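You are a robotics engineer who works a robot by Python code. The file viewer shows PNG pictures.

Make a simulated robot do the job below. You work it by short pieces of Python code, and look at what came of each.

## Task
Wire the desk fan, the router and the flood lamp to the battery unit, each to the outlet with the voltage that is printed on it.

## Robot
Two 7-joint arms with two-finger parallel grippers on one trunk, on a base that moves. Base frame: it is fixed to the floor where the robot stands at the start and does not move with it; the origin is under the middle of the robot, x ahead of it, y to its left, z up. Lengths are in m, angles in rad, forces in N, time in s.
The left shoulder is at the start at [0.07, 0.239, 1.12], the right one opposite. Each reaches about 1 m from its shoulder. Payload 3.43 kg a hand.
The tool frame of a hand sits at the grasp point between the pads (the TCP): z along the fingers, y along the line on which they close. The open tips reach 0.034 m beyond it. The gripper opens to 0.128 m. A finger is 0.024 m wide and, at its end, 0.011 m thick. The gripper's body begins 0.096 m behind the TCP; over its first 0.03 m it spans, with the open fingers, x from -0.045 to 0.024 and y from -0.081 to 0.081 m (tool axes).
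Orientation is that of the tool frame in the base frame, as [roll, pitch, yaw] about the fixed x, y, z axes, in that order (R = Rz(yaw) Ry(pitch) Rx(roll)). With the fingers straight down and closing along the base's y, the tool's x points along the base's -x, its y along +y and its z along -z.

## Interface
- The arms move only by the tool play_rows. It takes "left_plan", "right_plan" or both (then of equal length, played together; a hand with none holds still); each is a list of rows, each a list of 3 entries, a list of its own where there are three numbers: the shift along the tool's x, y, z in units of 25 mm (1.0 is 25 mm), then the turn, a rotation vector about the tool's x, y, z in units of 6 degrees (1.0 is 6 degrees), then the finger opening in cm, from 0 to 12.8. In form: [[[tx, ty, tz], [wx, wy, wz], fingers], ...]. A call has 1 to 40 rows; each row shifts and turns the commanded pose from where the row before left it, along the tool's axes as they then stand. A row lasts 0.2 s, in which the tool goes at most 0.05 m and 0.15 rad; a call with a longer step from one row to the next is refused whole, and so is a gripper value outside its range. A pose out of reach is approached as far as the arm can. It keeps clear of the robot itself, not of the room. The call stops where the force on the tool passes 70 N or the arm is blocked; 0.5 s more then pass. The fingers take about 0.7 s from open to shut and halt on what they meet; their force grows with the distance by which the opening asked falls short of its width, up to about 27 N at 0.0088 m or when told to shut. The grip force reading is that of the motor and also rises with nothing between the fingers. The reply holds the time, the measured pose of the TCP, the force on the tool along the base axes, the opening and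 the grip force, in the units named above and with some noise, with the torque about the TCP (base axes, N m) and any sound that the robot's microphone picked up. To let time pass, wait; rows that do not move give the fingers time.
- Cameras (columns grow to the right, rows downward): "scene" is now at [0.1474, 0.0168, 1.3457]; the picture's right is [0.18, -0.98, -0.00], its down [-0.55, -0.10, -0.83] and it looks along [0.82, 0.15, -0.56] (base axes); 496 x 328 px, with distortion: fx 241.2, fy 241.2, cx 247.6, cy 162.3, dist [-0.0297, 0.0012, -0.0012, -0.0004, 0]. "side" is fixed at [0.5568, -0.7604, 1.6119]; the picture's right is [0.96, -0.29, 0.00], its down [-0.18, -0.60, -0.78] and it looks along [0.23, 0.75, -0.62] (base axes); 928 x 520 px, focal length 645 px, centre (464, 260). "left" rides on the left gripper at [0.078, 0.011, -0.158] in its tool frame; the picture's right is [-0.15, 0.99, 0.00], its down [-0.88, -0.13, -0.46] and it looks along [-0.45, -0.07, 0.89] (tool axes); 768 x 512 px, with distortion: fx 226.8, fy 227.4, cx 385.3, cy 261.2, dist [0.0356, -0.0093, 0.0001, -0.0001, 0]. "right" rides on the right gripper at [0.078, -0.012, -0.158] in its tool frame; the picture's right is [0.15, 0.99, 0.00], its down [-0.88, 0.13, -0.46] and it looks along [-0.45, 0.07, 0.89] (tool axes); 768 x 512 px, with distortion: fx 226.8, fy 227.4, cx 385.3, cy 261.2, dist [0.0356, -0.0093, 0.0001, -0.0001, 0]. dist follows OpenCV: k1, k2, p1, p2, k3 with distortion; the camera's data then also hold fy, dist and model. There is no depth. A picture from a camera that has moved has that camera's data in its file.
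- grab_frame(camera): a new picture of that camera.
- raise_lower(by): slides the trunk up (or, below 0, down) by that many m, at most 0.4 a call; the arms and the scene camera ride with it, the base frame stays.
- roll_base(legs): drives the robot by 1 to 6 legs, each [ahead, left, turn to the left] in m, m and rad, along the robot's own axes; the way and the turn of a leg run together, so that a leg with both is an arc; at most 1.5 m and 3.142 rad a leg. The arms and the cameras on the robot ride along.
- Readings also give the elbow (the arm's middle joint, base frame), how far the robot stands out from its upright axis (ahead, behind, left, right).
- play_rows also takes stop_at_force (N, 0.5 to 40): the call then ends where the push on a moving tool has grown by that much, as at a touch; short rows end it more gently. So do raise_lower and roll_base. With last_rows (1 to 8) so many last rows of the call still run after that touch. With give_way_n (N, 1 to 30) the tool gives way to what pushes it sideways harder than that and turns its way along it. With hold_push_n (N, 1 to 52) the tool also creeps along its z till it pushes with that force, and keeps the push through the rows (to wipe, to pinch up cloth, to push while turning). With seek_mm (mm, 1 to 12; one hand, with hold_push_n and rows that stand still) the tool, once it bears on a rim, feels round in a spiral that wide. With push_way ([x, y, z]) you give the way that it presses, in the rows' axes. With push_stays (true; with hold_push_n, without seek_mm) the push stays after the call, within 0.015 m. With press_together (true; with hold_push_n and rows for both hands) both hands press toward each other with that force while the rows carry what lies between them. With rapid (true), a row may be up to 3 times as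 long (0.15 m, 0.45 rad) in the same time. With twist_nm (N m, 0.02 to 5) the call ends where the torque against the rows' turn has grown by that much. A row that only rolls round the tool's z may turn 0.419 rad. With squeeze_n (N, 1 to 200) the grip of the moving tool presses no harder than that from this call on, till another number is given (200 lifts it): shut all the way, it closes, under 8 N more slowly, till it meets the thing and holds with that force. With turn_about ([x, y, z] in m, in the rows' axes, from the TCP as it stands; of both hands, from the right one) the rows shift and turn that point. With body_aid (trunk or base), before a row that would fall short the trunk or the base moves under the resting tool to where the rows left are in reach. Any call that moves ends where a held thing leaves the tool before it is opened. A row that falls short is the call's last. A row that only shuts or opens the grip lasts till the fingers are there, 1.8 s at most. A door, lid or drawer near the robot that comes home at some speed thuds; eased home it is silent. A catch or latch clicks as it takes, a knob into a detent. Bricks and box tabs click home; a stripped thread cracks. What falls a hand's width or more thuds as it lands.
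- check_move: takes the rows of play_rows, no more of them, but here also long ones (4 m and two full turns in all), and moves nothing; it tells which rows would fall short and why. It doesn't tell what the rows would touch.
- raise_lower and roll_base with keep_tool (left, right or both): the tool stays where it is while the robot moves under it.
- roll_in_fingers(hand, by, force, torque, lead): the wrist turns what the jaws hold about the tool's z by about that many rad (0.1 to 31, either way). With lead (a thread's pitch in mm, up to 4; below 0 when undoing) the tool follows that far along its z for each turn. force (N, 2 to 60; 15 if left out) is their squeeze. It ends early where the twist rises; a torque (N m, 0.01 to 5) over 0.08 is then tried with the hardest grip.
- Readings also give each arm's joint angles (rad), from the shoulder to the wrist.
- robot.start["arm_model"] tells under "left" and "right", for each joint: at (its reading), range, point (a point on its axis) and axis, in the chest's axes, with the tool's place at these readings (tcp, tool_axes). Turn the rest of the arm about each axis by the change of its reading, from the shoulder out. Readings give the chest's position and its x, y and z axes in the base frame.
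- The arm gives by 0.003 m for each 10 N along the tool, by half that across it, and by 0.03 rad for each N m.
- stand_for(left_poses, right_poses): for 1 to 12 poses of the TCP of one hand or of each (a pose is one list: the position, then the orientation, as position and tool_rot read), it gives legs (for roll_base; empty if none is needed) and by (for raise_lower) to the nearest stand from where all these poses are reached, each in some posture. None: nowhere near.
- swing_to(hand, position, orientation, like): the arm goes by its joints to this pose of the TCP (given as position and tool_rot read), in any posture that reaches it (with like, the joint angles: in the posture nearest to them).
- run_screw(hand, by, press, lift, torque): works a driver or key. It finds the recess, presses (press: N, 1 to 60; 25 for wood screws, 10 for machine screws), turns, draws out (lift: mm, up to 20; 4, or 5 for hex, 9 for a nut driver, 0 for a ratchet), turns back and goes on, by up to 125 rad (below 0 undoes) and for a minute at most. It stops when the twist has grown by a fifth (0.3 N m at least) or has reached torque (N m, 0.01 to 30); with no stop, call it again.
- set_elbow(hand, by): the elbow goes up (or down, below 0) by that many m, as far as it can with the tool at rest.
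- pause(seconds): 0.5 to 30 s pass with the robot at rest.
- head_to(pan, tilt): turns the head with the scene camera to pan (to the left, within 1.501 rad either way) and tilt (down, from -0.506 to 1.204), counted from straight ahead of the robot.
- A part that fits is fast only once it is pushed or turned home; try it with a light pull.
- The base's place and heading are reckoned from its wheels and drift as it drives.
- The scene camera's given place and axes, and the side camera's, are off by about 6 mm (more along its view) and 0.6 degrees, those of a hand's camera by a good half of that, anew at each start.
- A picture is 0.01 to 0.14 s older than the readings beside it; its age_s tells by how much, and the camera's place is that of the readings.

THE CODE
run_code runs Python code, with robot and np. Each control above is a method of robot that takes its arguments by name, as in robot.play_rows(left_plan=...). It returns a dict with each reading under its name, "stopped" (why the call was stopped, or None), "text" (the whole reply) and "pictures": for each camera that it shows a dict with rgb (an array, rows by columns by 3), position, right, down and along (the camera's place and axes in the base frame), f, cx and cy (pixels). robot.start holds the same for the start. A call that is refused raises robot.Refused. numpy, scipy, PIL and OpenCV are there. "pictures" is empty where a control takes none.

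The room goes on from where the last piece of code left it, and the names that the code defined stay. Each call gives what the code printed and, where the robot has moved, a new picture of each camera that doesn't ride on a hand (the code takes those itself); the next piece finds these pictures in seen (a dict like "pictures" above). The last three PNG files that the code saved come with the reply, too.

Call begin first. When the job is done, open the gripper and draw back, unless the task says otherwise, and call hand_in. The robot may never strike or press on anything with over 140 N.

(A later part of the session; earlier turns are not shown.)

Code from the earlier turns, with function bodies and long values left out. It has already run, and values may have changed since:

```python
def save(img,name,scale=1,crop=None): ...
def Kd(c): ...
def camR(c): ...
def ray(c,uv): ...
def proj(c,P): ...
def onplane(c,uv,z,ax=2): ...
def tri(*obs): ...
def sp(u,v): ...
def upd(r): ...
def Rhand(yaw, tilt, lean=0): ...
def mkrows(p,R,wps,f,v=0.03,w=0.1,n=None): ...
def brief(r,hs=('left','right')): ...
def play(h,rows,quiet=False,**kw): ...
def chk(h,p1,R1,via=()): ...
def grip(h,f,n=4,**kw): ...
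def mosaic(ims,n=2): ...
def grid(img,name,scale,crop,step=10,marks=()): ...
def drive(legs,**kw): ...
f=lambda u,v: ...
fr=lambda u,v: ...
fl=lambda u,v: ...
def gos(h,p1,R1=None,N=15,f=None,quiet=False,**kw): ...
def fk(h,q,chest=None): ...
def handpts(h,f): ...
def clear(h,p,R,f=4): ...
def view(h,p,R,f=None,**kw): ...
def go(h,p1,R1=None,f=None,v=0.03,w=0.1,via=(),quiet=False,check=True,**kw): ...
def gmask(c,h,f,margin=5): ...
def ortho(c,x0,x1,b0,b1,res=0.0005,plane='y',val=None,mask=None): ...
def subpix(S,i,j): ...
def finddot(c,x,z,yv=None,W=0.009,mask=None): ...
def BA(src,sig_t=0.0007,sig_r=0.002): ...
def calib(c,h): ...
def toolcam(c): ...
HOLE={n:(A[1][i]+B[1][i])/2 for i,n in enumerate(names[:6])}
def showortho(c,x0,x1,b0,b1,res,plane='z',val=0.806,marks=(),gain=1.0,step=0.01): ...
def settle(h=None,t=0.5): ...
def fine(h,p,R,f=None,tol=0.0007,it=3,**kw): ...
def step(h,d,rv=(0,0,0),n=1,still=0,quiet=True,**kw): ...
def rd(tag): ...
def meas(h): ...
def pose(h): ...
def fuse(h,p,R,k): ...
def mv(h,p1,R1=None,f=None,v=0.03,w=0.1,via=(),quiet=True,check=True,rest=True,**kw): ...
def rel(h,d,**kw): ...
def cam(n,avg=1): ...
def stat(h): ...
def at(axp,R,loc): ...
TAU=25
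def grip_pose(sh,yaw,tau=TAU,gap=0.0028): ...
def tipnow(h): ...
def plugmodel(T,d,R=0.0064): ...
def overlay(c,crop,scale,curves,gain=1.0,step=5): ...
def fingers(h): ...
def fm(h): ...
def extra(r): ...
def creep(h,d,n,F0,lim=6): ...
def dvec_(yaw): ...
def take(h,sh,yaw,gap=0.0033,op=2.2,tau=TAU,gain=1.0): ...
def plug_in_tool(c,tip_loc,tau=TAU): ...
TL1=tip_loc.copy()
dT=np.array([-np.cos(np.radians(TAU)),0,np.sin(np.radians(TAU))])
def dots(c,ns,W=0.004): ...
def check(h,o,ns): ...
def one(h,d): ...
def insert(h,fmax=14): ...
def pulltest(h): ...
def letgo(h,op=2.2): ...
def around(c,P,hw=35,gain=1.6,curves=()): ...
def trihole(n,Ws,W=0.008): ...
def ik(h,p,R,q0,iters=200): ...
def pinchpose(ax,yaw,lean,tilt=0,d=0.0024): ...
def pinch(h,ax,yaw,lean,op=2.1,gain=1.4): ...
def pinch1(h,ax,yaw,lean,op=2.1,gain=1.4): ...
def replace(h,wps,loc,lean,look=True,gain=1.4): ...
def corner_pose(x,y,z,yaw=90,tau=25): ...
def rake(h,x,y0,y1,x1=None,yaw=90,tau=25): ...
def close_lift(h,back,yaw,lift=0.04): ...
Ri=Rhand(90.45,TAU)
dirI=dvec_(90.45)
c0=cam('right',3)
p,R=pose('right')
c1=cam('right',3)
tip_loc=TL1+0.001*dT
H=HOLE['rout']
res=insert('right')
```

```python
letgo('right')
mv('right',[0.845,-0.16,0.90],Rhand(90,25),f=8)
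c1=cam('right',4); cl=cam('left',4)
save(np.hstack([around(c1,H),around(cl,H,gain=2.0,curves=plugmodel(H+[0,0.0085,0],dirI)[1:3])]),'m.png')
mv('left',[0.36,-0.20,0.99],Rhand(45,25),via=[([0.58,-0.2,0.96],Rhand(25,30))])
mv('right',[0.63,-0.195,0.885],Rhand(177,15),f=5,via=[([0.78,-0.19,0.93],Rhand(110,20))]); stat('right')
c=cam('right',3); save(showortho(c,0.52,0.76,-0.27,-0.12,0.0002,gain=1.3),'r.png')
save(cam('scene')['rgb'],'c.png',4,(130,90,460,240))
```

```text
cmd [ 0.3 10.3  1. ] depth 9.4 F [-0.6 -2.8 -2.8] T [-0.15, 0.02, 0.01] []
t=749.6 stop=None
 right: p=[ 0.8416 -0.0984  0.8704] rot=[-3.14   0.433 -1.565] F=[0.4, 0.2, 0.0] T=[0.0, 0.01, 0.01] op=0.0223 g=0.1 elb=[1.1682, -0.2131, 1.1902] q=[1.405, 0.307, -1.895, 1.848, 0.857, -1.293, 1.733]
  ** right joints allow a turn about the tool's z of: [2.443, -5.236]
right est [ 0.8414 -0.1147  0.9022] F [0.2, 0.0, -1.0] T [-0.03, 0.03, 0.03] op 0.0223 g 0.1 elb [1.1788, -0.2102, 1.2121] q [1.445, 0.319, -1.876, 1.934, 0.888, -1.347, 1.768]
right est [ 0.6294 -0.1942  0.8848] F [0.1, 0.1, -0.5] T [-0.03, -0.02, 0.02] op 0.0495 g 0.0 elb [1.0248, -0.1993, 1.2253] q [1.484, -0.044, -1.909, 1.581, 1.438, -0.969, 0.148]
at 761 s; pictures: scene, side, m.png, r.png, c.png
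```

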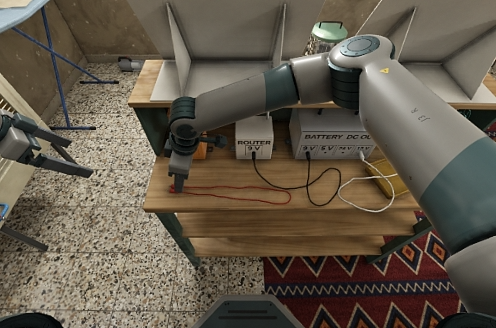

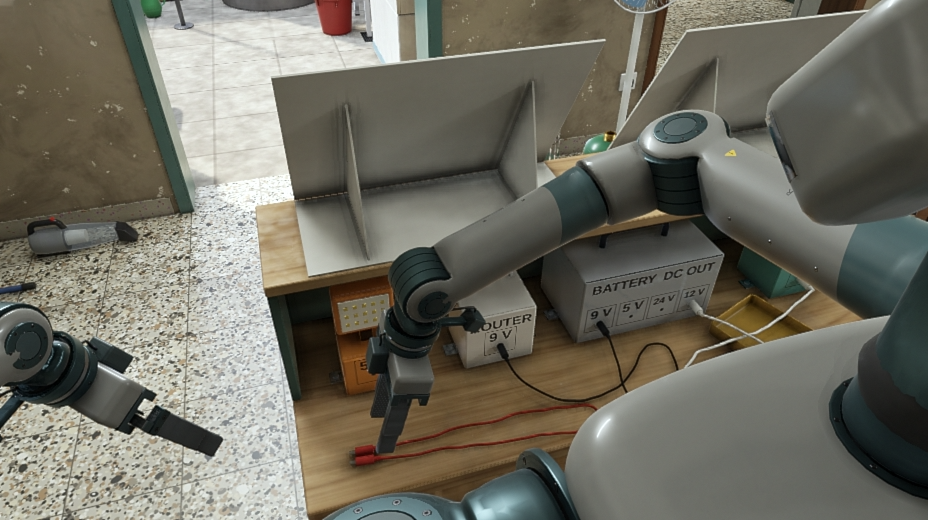

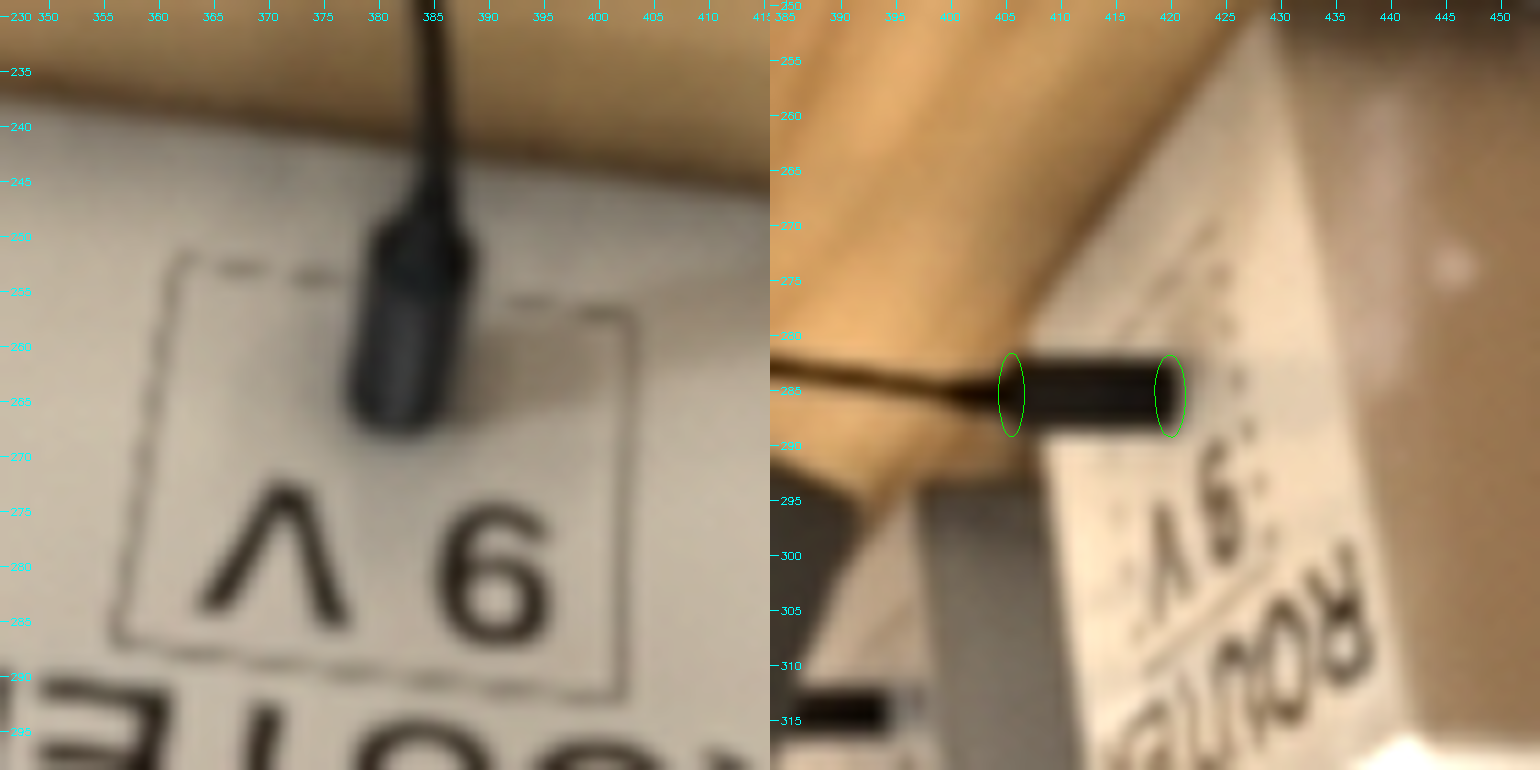

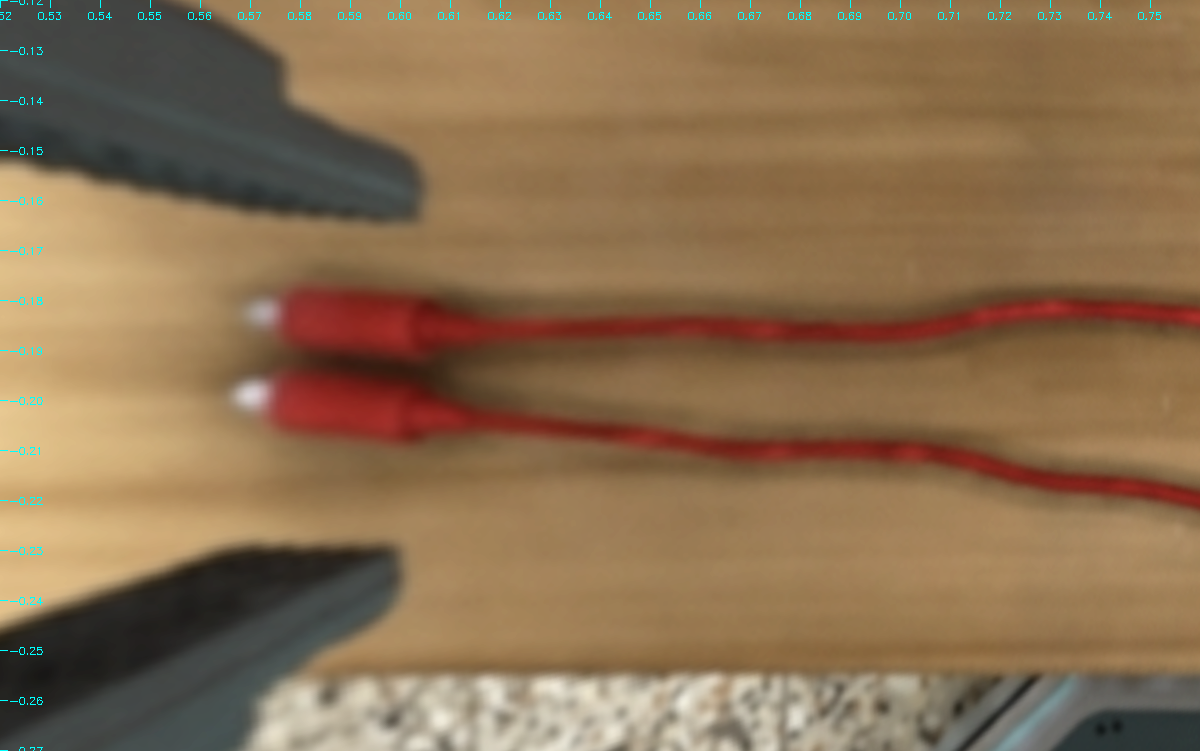

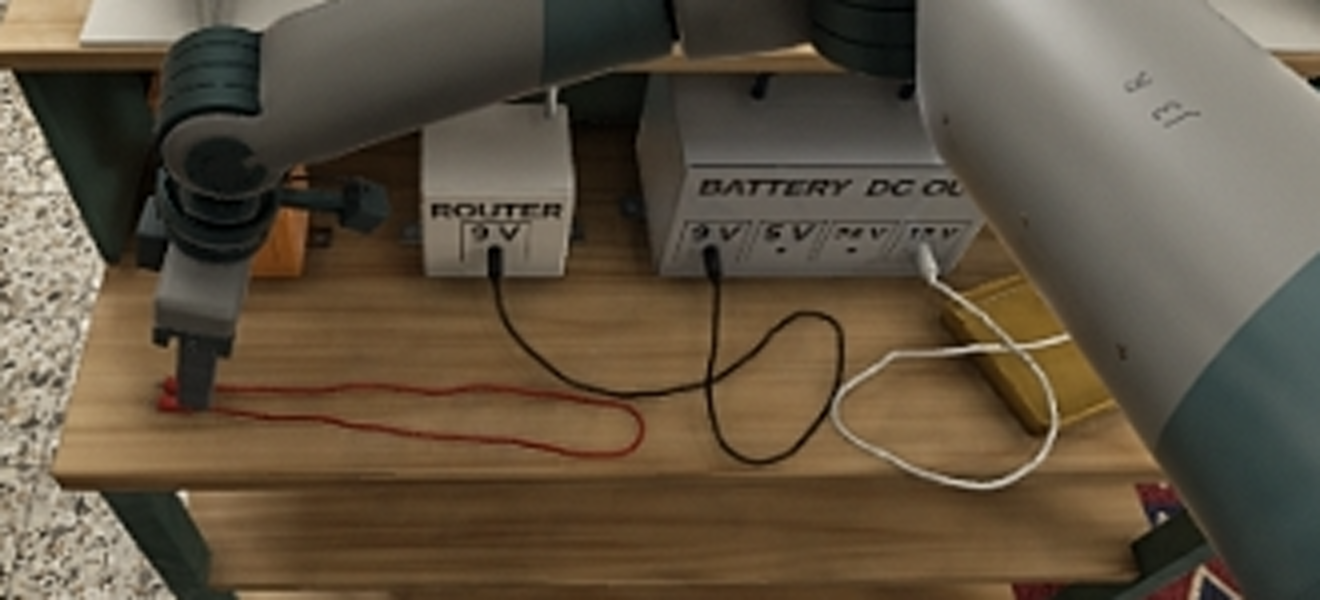

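```python
Rv=Rhand(178,0)
mv('right',[0.657,-0.1835,0.85],Rv,f=1.6,v=0.012)
mv('right',[0.657,-0.1835,0.830],Rv,v=0.001,stop_at_force=2.5); stat('right')
c=cam('right',2); i1=showortho(c,0.56,0.72,-0.24,-0.13,0.00025,gain=1.3)
assert pose('right')[0][2]<0.8362
grip('right',0,n=4)
rel('right',[0,0,0.001],v=0.001)
rel('right',[0,0.018,0],v=0.002)
grip('right',1.4,n=4)
rel('right',[0,-0.001,0.012],v=0.005); mv('right',[0.63,-0.195,0.885],Rhand(177,15),f=5,via=[([0.65,-0.185,0.865],Rv)])
c=cam('right',3); save(i1,'m.png'); save(showortho(c,0.52,0.76,-0.27,-0.12,0.0002,gain=1.3),'r.png')
```

```text
t=767.0 stop=stopped in row 18 (right hand): the force on the tool changed by as much as was asked; the commanded pose now lies on the row's line, as far along as the tool got
 right: p=[ 0.6572 -0.1826  0.8352] rot=[-3.139  0.001 -0.035] F=[0.1, -0.4, 1.1] T=[0.01, 0.0, 0.01] op=0.016 g=0.0 elb=[0.9787, -0.2069, 1.2077] q=[1.449, -0.154, -2.004, 1.395, 1.52, -1.133, 0.044]
  ** right joints allow a turn about the tool's z of: [2.967, -2.967] | stopped in row 18 (right hand): the force on the tool changed by as much as was asked; the commanded pose now lies on the row's line, as far along as the tool got
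right est [ 0.6566 -0.1833  0.8348] F [0.5, -0.6, -0.5] T [0.0, -0.02, 0.01] op 0.016 g 0.1 elb [0.9754, -0.2089, 1.2103] q [1.449, -0.154, -2.004, 1.395, 1.52, -1.131, 0.045]
t=768.7 stop=None
 right: p=[ 0.6573 -0.1825  0.8352] rot=[-3.137 -0.001 -0.035] F=[0.2, 0.4, 1.3] T=[-0.03, -0.03, 0.04] op=0.003 g=27.2 elb=[0.976, -0.2099, 1.2106] q=[1.449, -0.155, -2.004, 1.393, 1.518, -1.133, 0.045]
  ** right joints allow a turn about the tool's z of: [2.967, -2.967]
t=774.4 stop=None
 right: p=[ 0.6555 -0.1649  0.8357] rot=[ 3.14  -0.002 -0.035] F=[0.0, 0.6, -0.2] T=[0.01, -0.01, -0.02] op=0.0138 g=0.0 elb=[0.9753, -0.2089, 1.2066] q=[1.44, -0.155, -1.986, 1.33, 1.543, -1.148, -0.024]
  ** right joints allow a turn about the tool's z of: [2.967, -2.967]
at 778 s; pictures: scene, side, m.png, r.png
```

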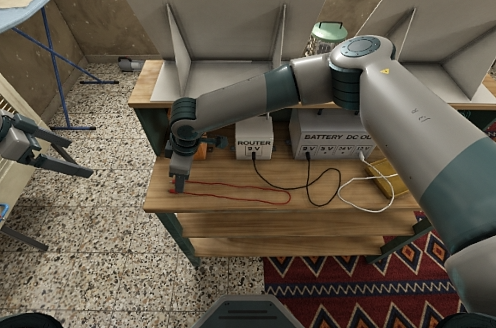

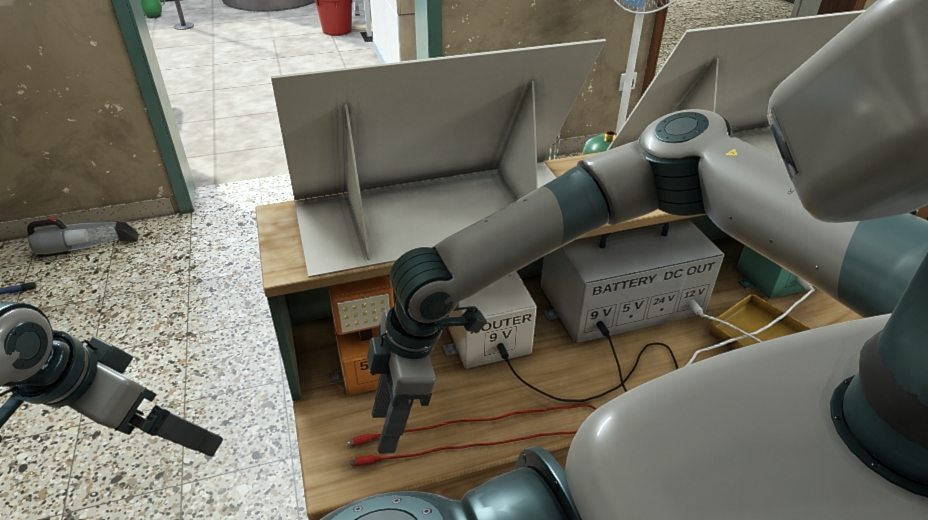

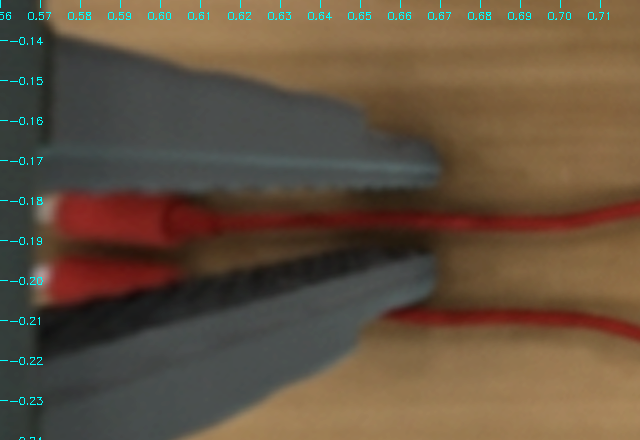

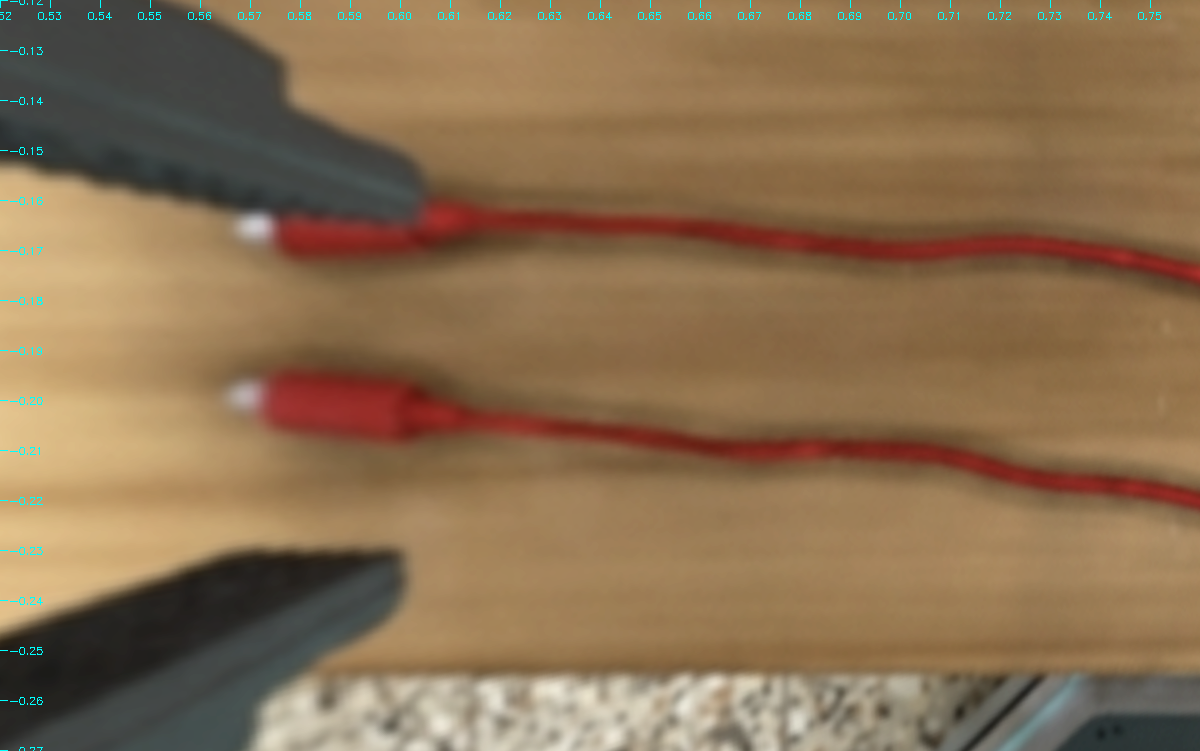

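```python
take('right',(0.5768,-0.1995),176,op=2.1,gain=1.3,gap=0.0035)
```

```text
{'fing_y': np.float64(0.096), 'fing_z': np.float64(0.0), 'body_y': np.float64(0.0416), 'body_z': np.float64(0.1102)}
t=784.9 stop=stopped in row 22 (right hand): the force on the tool changed by as much as was asked; the commanded pose now lies on the row's line, as far along as the tool got
 right: p=[ 0.6053 -0.2009  0.8366] rot=[ 3.14   0.437 -0.07 ] F=[0.0, 0.8, 0.2] T=[-0.01, 0.01, -0.02] op=0.0209 g=0.0 elb=[1.0335, -0.2081, 1.1736] q=[1.349, -0.017, -1.93, 1.56, 1.257, -0.778, 0.199]
  ** right joints allow a turn about the tool's z of: [3.491, -3.316] | stopped in row 22 (right hand): the force on the tool changed by as much as was asked; the commanded pose now lies on the row's line, as far along as the tool got
right est [ 0.6053 -0.2009  0.8358] F [-0.3, 0.5, 0.0] T [0.02, 0.01, -0.01] op 0.0209 g 0.1 elb [1.0335, -0.2081, 1.1736] q [1.349, -0.017, -1.932, 1.56, 1.257, -0.778, 0.199]
aim [ 0.6055 -0.2015  0.8359]
at 785 s; pictures: scene, side, m.png
```

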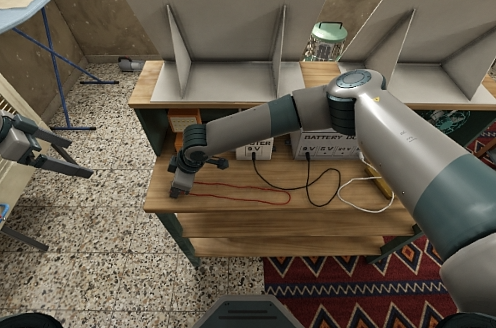

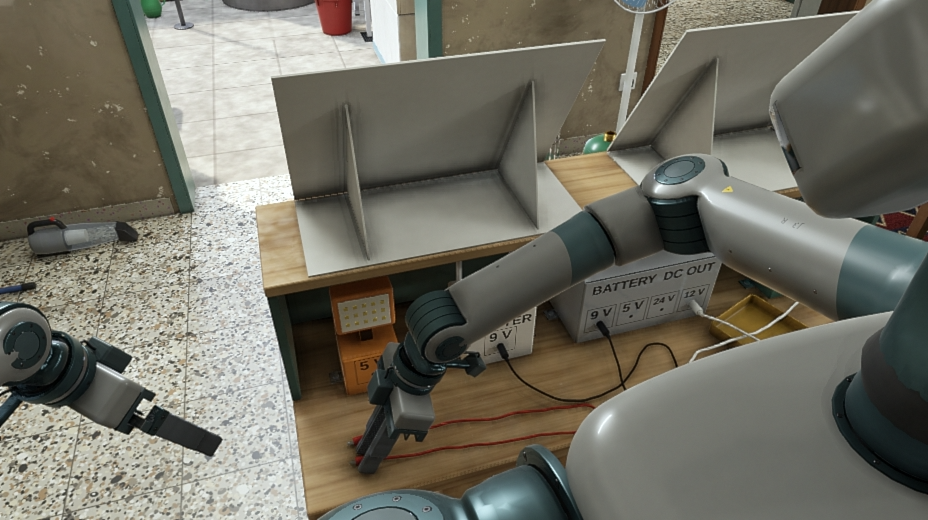

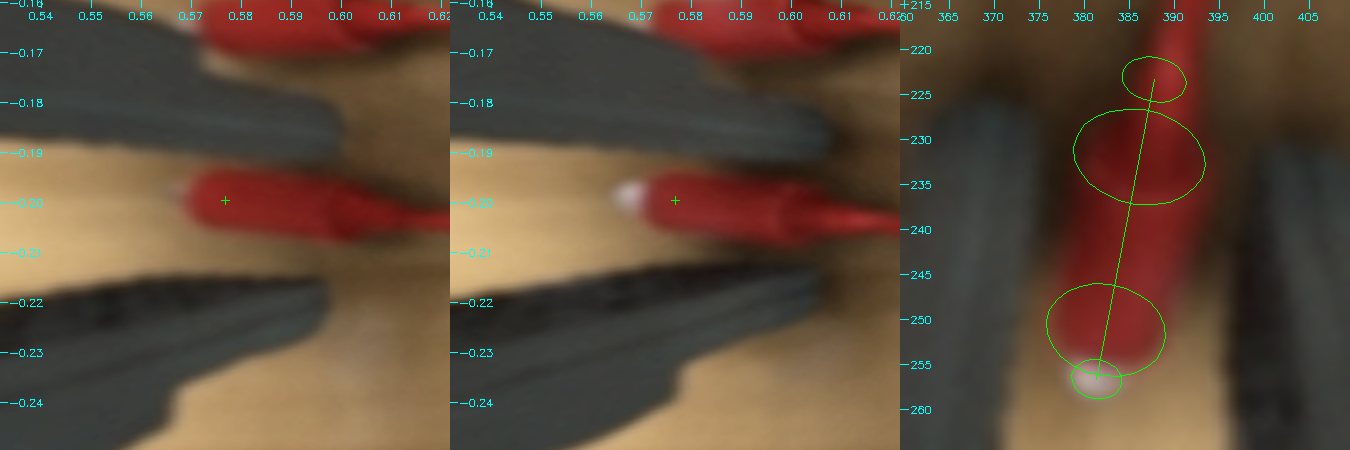

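```python
close_lift('right',0,176,lift=0.05)
tip_loc=TL1+0.001*dT; H=HOLE['b5']
ims=[]
for p,yw in (([0.72,-0.20,0.91],140),([0.84,-0.20,0.92],110),([0.96,-0.19,0.92],95),([1.08,-0.16,0.91],90.45)):
    mv('right',p,Rhand(yw,TAU),v=0.01,w=0.07)
    ims.append(grid(cam('scene')['rgb'],None,3,(130,110,430,250)))
stat('right'); save(mosaic(ims),'c.png')
```

```text
t=786.8 stop=None
 right: p=[ 0.6056 -0.2029  0.8358] rot=[ 3.141  0.437 -0.069] F=[-0.6, 0.2, 0.0] T=[-0.02, 0.0, -0.03] op=0.0116 g=26.8 elb=[1.0335, -0.2081, 1.1736] q=[1.349, -0.017, -1.932, 1.564, 1.251, -0.78, 0.206]
  ** right joints allow a turn about the tool's z of: [3.491, -3.316]
right est [ 0.6055 -0.2013  0.8857] F [-0.1, 0.1, -0.8] T [0.0, -0.02, 0.01] op 0.0116 g 27.1 elb [1.04, -0.2009, 1.202] q [1.417, 0.002, -1.878, 1.635, 1.299, -0.838, 0.223]
right est [ 1.08   -0.1603  0.9104] F [0.8, 0.2, 0.6] T [-0.03, 0.0, 0.0] op 0.0116 g 27.3 elb [1.3993, -0.3564, 1.2144] q [1.368, 0.946, -1.833, 2.231, 0.768, -1.23, 1.471]
at 803 s; pictures: scene, side, m.png, c.png
```

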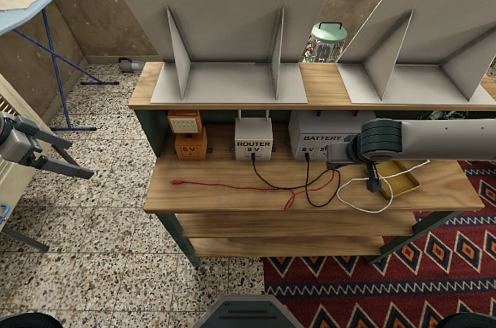

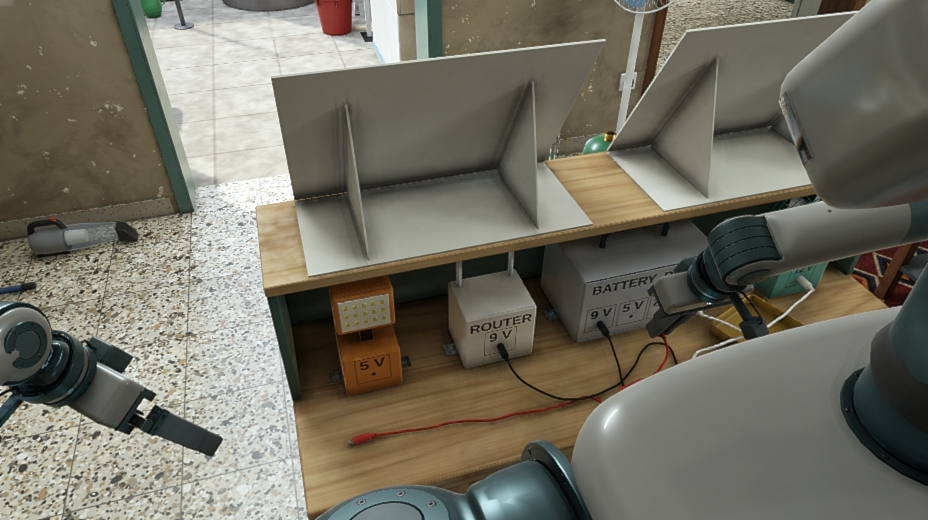

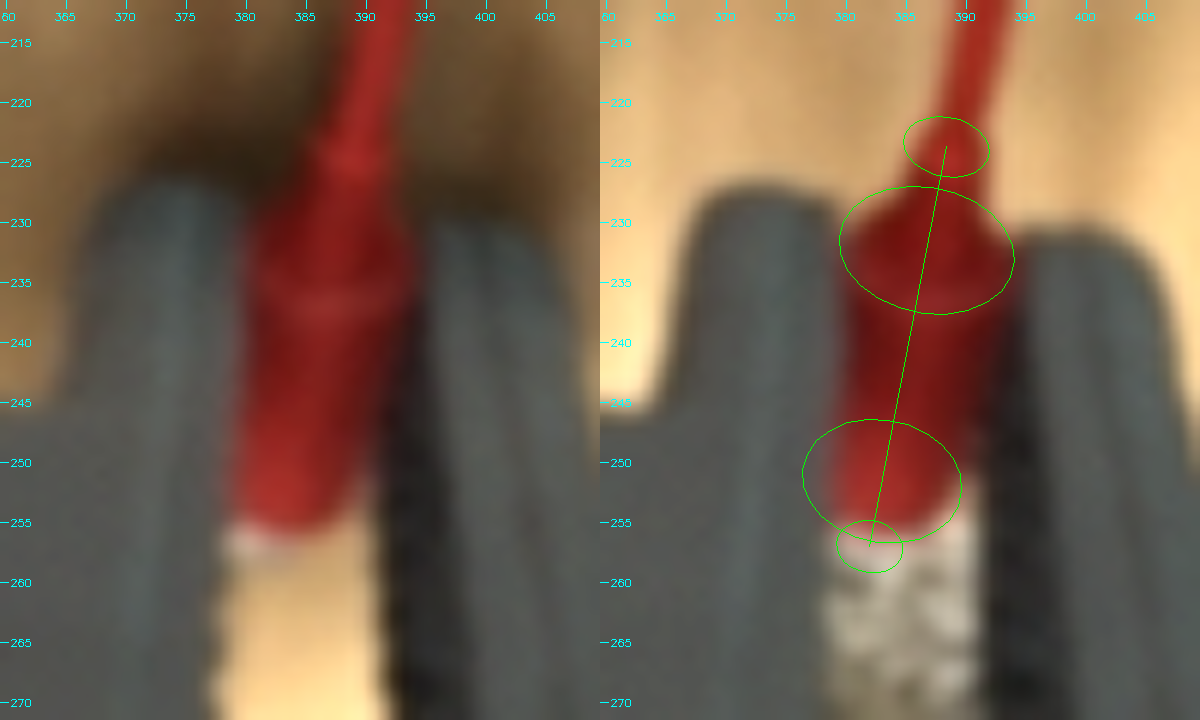

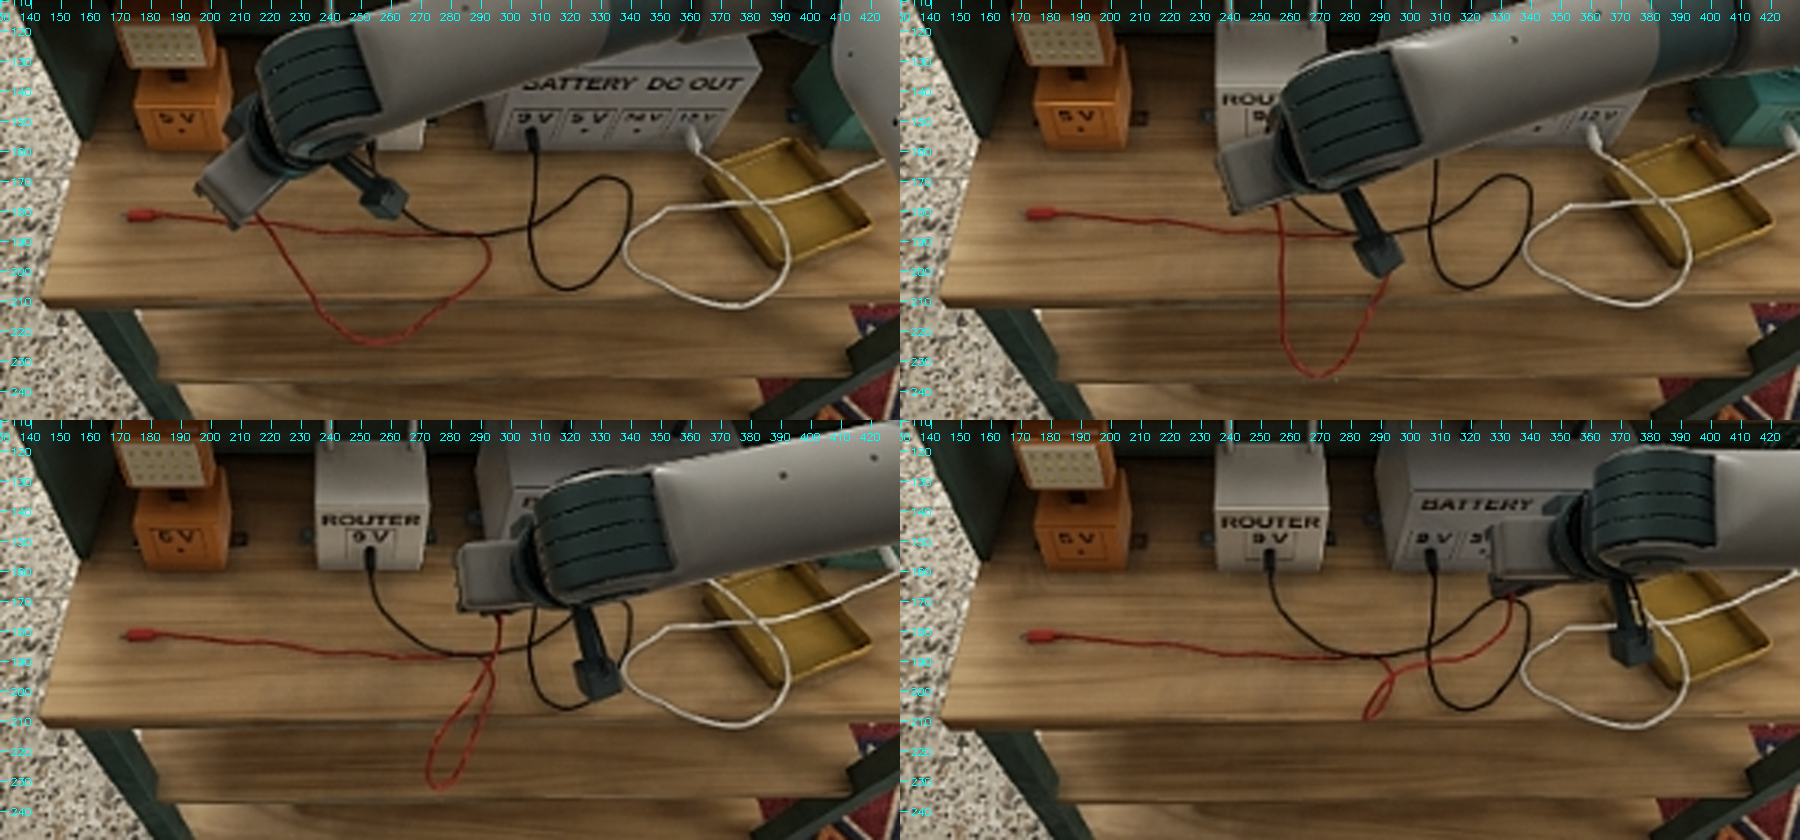

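```python
mv('left',[0.89,-0.185,0.915],Rhand(20,35),via=[([0.55,-0.2,0.98],Rhand(30,30)),([0.8,-0.2,0.96],Rhand(22,33))]); stat('left')
mv('right',H+[0,-0.02,0.003]-Ri@tip_loc,Ri,v=0.006)
mv('right',H+[0,-0.006,0]-Ri@tip_loc,Ri,v=0.004); stat('right')
check('right','left',['b5','b24'])
c=cam('left',2); save(c['rgb'][::-1,::-1],'l.png',3,(150,170,600,512))
```

```text
left est [ 0.8907 -0.1855  0.9149] F [-0.2, -0.9, 0.1] T [0.04, 0.02, 0.01] op 0.1279 g 0.0 elb [0.4381, -0.2684, 1.0785] q [1.054, 0.438, -1.428, 2.026, 0.925, -1.121, 0.34]
right est [ 1.0813 -0.1129  0.8699] F [-0.1, 0.4, -1.1] T [0.02, 0.01, 0.01] op 0.0116 g 26.6 elb [1.3788, -0.3377, 1.1963] q [1.337, 0.88, -1.843, 2.053, 0.766, -1.134, 1.412]
right {'b24': array([ 0.17,  0.  , -1.25])}
left {'b5': array([ 1.58,  0.  , -1.47])}
at 813 s; pictures: scene, side, m.png, l.png
```

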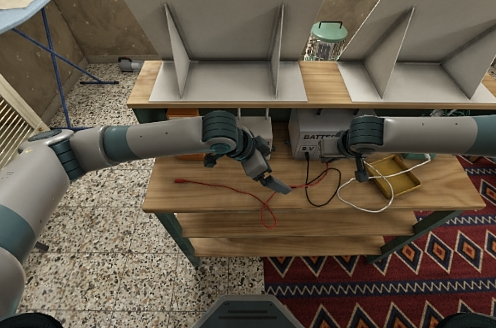

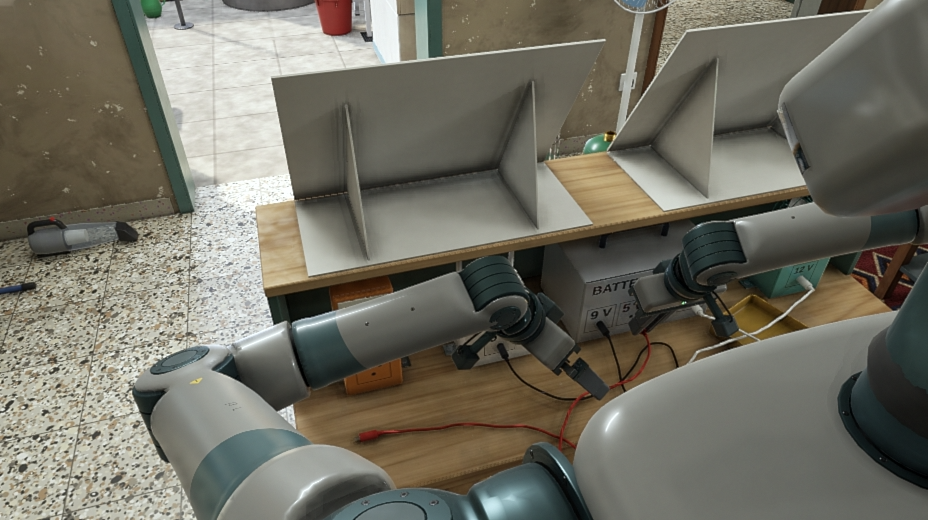

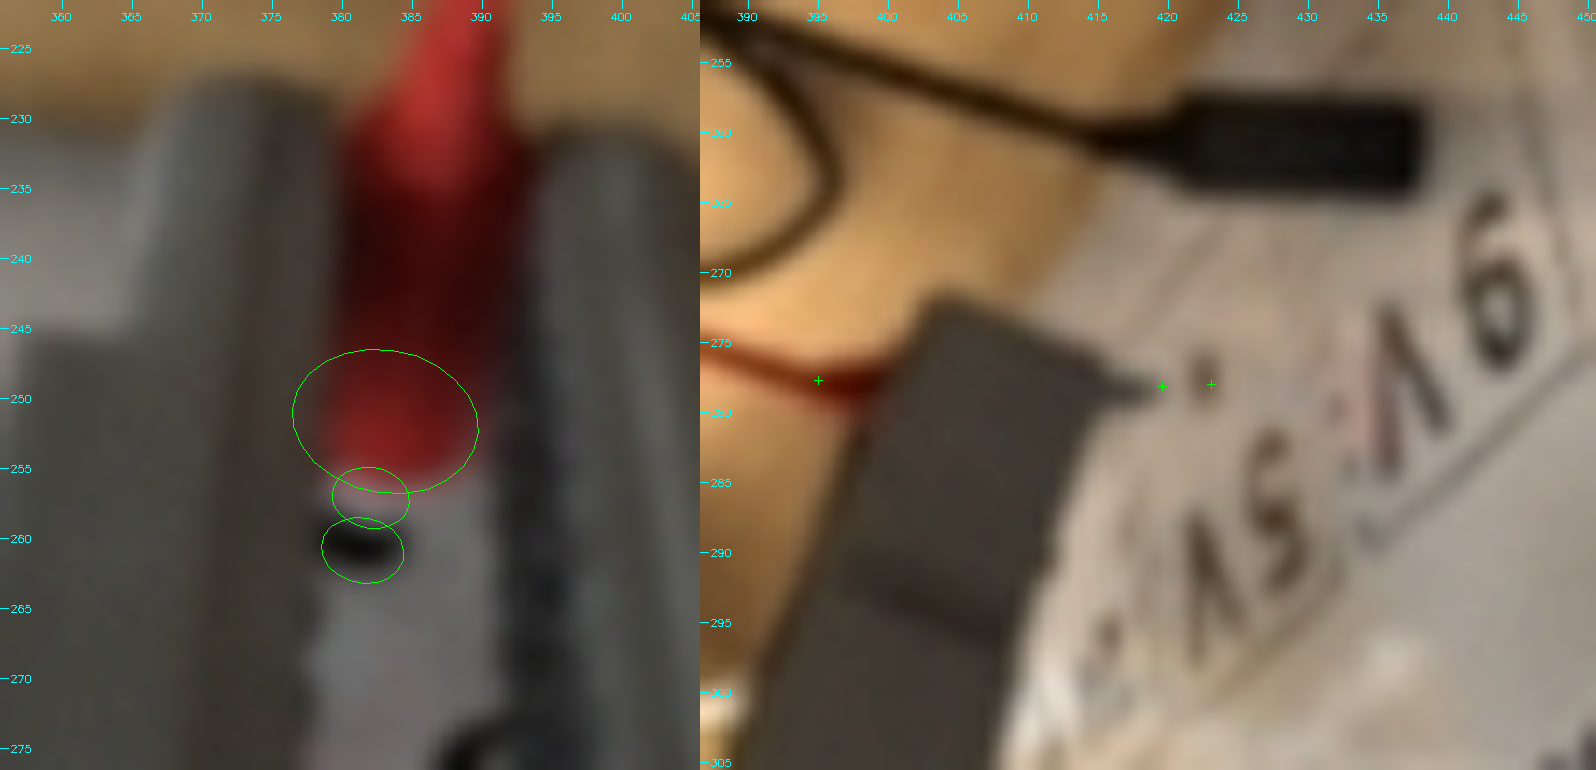

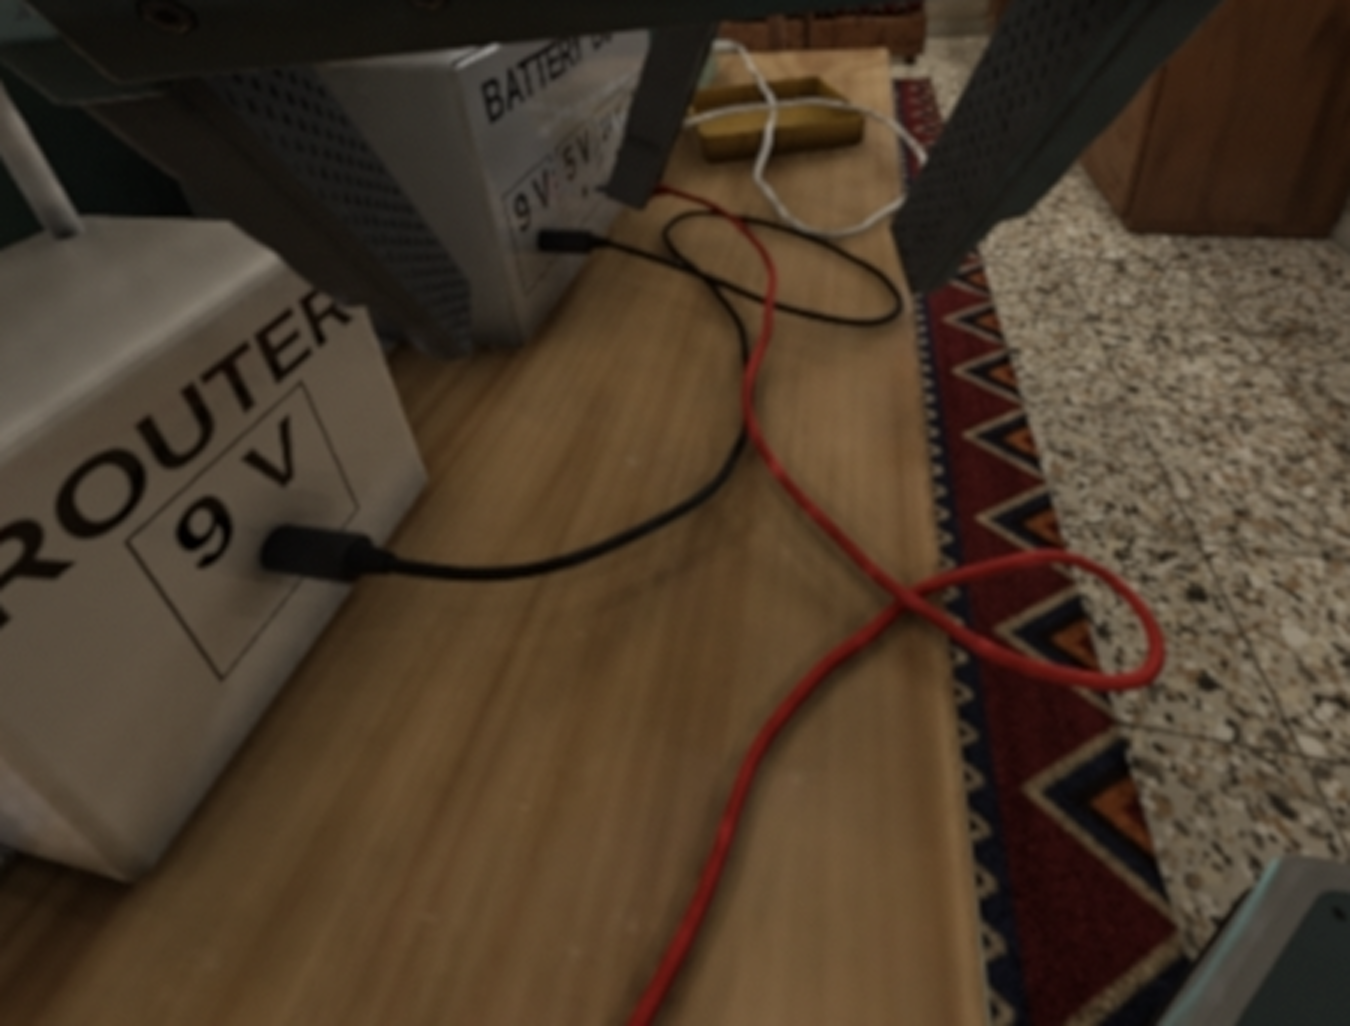

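```python
rel('right',[0,0.003,-0.0008],v=0.002)
res=insert('right'); print(res)
if res=='home': pulltest('right')
```

```text
cmd [ 0.2 -2.5 -0.4] depth -2.2 F [1.1 0.  0.5] T [-0.01, -0.02, 0.01] []
cmd [ 0.2 -1.5 -0.4] depth -1.1 F [ 0.3  0.3 -0.2] T [-0.02, 0.0, -0.01] []
cmd [ 0.2 -0.5 -0.4] depth -0.4 F [-0.4 -1.1 -2.5] T [-0.07, 0.0, 0.02] []
cmd [ 0.2  0.5 -0.6] depth 0.1 F [-0.9 -1.  -0.8] T [-0.05, -0.01, -0.01] []
cmd [ 0.2  1.5 -0.6] depth 0.3 F [-0.3 -1.3 -0.1] T [-0.06, -0.04, 0.02] []
cmd [ 0.2  2.5 -0.6] depth 0.8 F [-0.7 -2.8 -0.7] T [-0.1, -0.02, 0.02] []
cmd [ 0.2  3.5 -0.6] depth 2.3 F [-0.6 -3.7  0.3] T [-0.13, 0.01, 0.01] []
cmd [ 0.2  4.5 -0.6] depth 2.6 F [-0.6 -4.4  0. ] T [-0.12, 0.0, 0.0] []
cmd [ 0.2  5.5 -0.6] depth 3.1 F [ 0.  -5.2  0. ] T [-0.17, -0.03, -0.01] []
cmd [ 0.2  6.5 -0.6] depth 3.8 F [-0.6 -6.4 -2.1] T [-0.26, -0.02, -0.02] []
cmd [ 0.2  7.5 -0.6] depth 4.3 F [ 0.9 -8.8  0.6] T [-0.22, -0.01, -0.05] []
cmd [ 0.2  8.5 -0.6] depth 4.7 F [ 2.1 -8.4  0.6] T [-0.18, -0.04, -0.08] []
cmd [ 0.2  9.5 -0.6] depth 4.4 F [  1.2 -10.3   1.8] T [-0.27, -0.07, -0.08] []
cmd [ 0.1 10.5 -0.6] depth 4.8 F [  1.  -10.9   1.1] T [-0.26, -0.03, -0.05] []
cmd [ 0.1 11.5 -0.6] depth 8.6 F [ 0.1 -7.9 -0.6] T [-0.2, 0.01, -0.04] ['heard: snap']
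cmd [ 0.1 12.5 -0.6] depth 9.9 F [ 0.7 -8.6  1.7] T [-0.26, 0.01, -0.03] []
cmd [ 0.1 13.5 -0.6] depth 9.9 F [ -0.3 -13.2   1.3] T [-0.28, -0.03, 0.04] []
cmd [ 0.1 14.5 -0.6] depth 9.7 F [ -0.5 -14.4   1.1] T [-0.34, 0.02, 0.02] []
home
cmd [ 0.1 12.5 -0.6] depth 9.7 F [ -1.5 -10.6  -0.1] T [-0.26, 0.0, 0.02] []
cmd [ 0.1 10.5 -0.6] depth 9.5 F [-0.7 -2.5 -0.6] T [-0.14, 0.02, 0.02] []
cmd [ 0.1  9.7 -0.6] depth 9.5 F [-0.6 -1.3 -3.4] T [-0.09, 0.03, 0.01] []
cmd [ 0.2  8.9 -0.6] depth 9.5 F [-0.5  0.6 -2.3] T [-0.1, 0.02, 0.01] []
cmd [ 0.2  8.1 -0.6] depth 9.1 F [-1.4  3.5 -3. ] T [0.01, 0.0, 0.0] []
cmd [ 0.1 11.6 -0.6] depth 9.1 F [ 0.6 -4.8 -0.6] T [-0.16, 0.01, -0.01] []
cmd [ 0.1 12.6 -0.6] depth 9.4 F [ 0.  -6.2 -0.9] T [-0.21, 0.01, -0.01] []
cmd [ 0.1  9.6 -0.6] depth 9.0 F [-0.5 -2.4 -3.4] T [-0.16, 0.02, -0.01] []
at 845 s; pictures: scene, side
```

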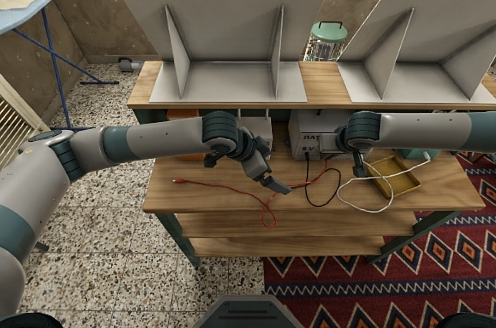

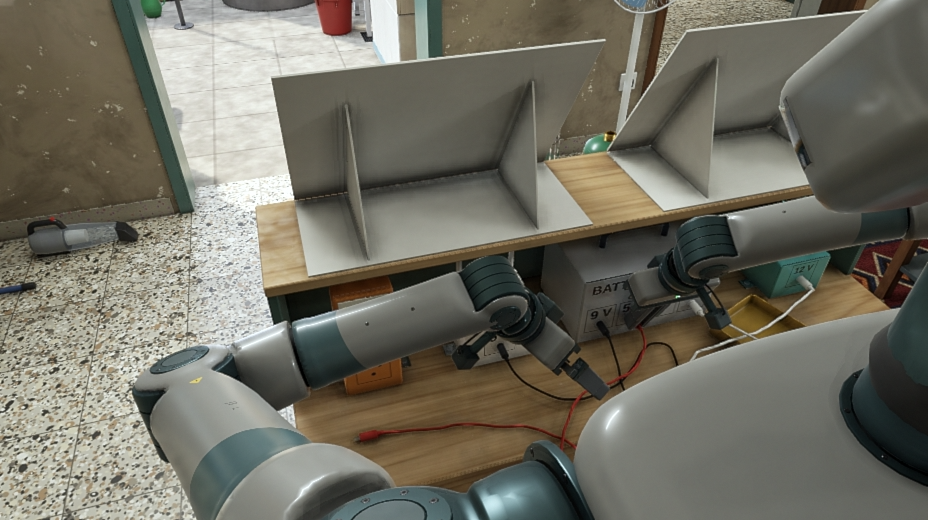

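```python
letgo('right')
mv('right',[1.085,-0.16,0.905],Rhand(90,25),f=8)
c1=cam('right',4); cl=cam('left',4)
save(np.hstack([around(c1,H),around(cl,H,gain=2.0,curves=plugmodel(H+[0,0.0085,0],dirI)[1:3])]),'m.png')
mv('left',[0.34,-0.20,0.99],Rhand(45,25),via=[([0.8,-0.2,0.97],Rhand(25,30))])
mv('right',[0.64,-0.185,0.885],Rhand(172,15),f=7,via=[([1.03,-0.19,0.95],Rhand(90,22)),([0.78,-0.19,0.94],Rhand(110,20))]); stat('right')
c=cam('right',3); save(showortho(c,0.52,0.76,-0.24,-0.09,0.0002,gain=1.3),'r.png')
```

```text
cmd [-0.  10.1 -0.6] depth 9.1 F [-1.2 -2.2 -2.5] T [-0.12, 0.03, 0.02] []
t=847.5 stop=None
 right: p=[ 1.0793 -0.0955  0.8708] rot=[ 3.14   0.437 -1.564] F=[-0.1, -0.6, 0.5] T=[0.02, -0.02, -0.02] op=0.0217 g=0.0 elb=[1.3714, -0.3293, 1.1965] q=[1.344, 0.857, -1.843, 1.995, 0.789, -1.11, 1.382]
  ** right joints allow a turn about the tool's z of: [3.142, -4.887]
right est [ 1.0813 -0.113   0.9009] F [-0.1, -0.4, -0.3] T [0.01, 0.01, -0.01] op 0.0217 g 0.1 elb [1.3852, -0.3359, 1.2162] q [1.382, 0.897, -1.82, 2.089, 0.82, -1.173, 1.389]
  dev mm [-1.288  -0.5387  2.6725]
right est [ 0.6394 -0.1853  0.8863] F [-0.2, -0.5, -0.9] T [-0.04, 0.02, -0.02] op 0.0704 g 0.1 elb [1.0379, -0.2033, 1.2007] q [1.421, 0.0, -1.829, 1.599, 1.349, -1.049, 0.227]
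at 862 s; pictures: scene, side, m.png, r.png
```

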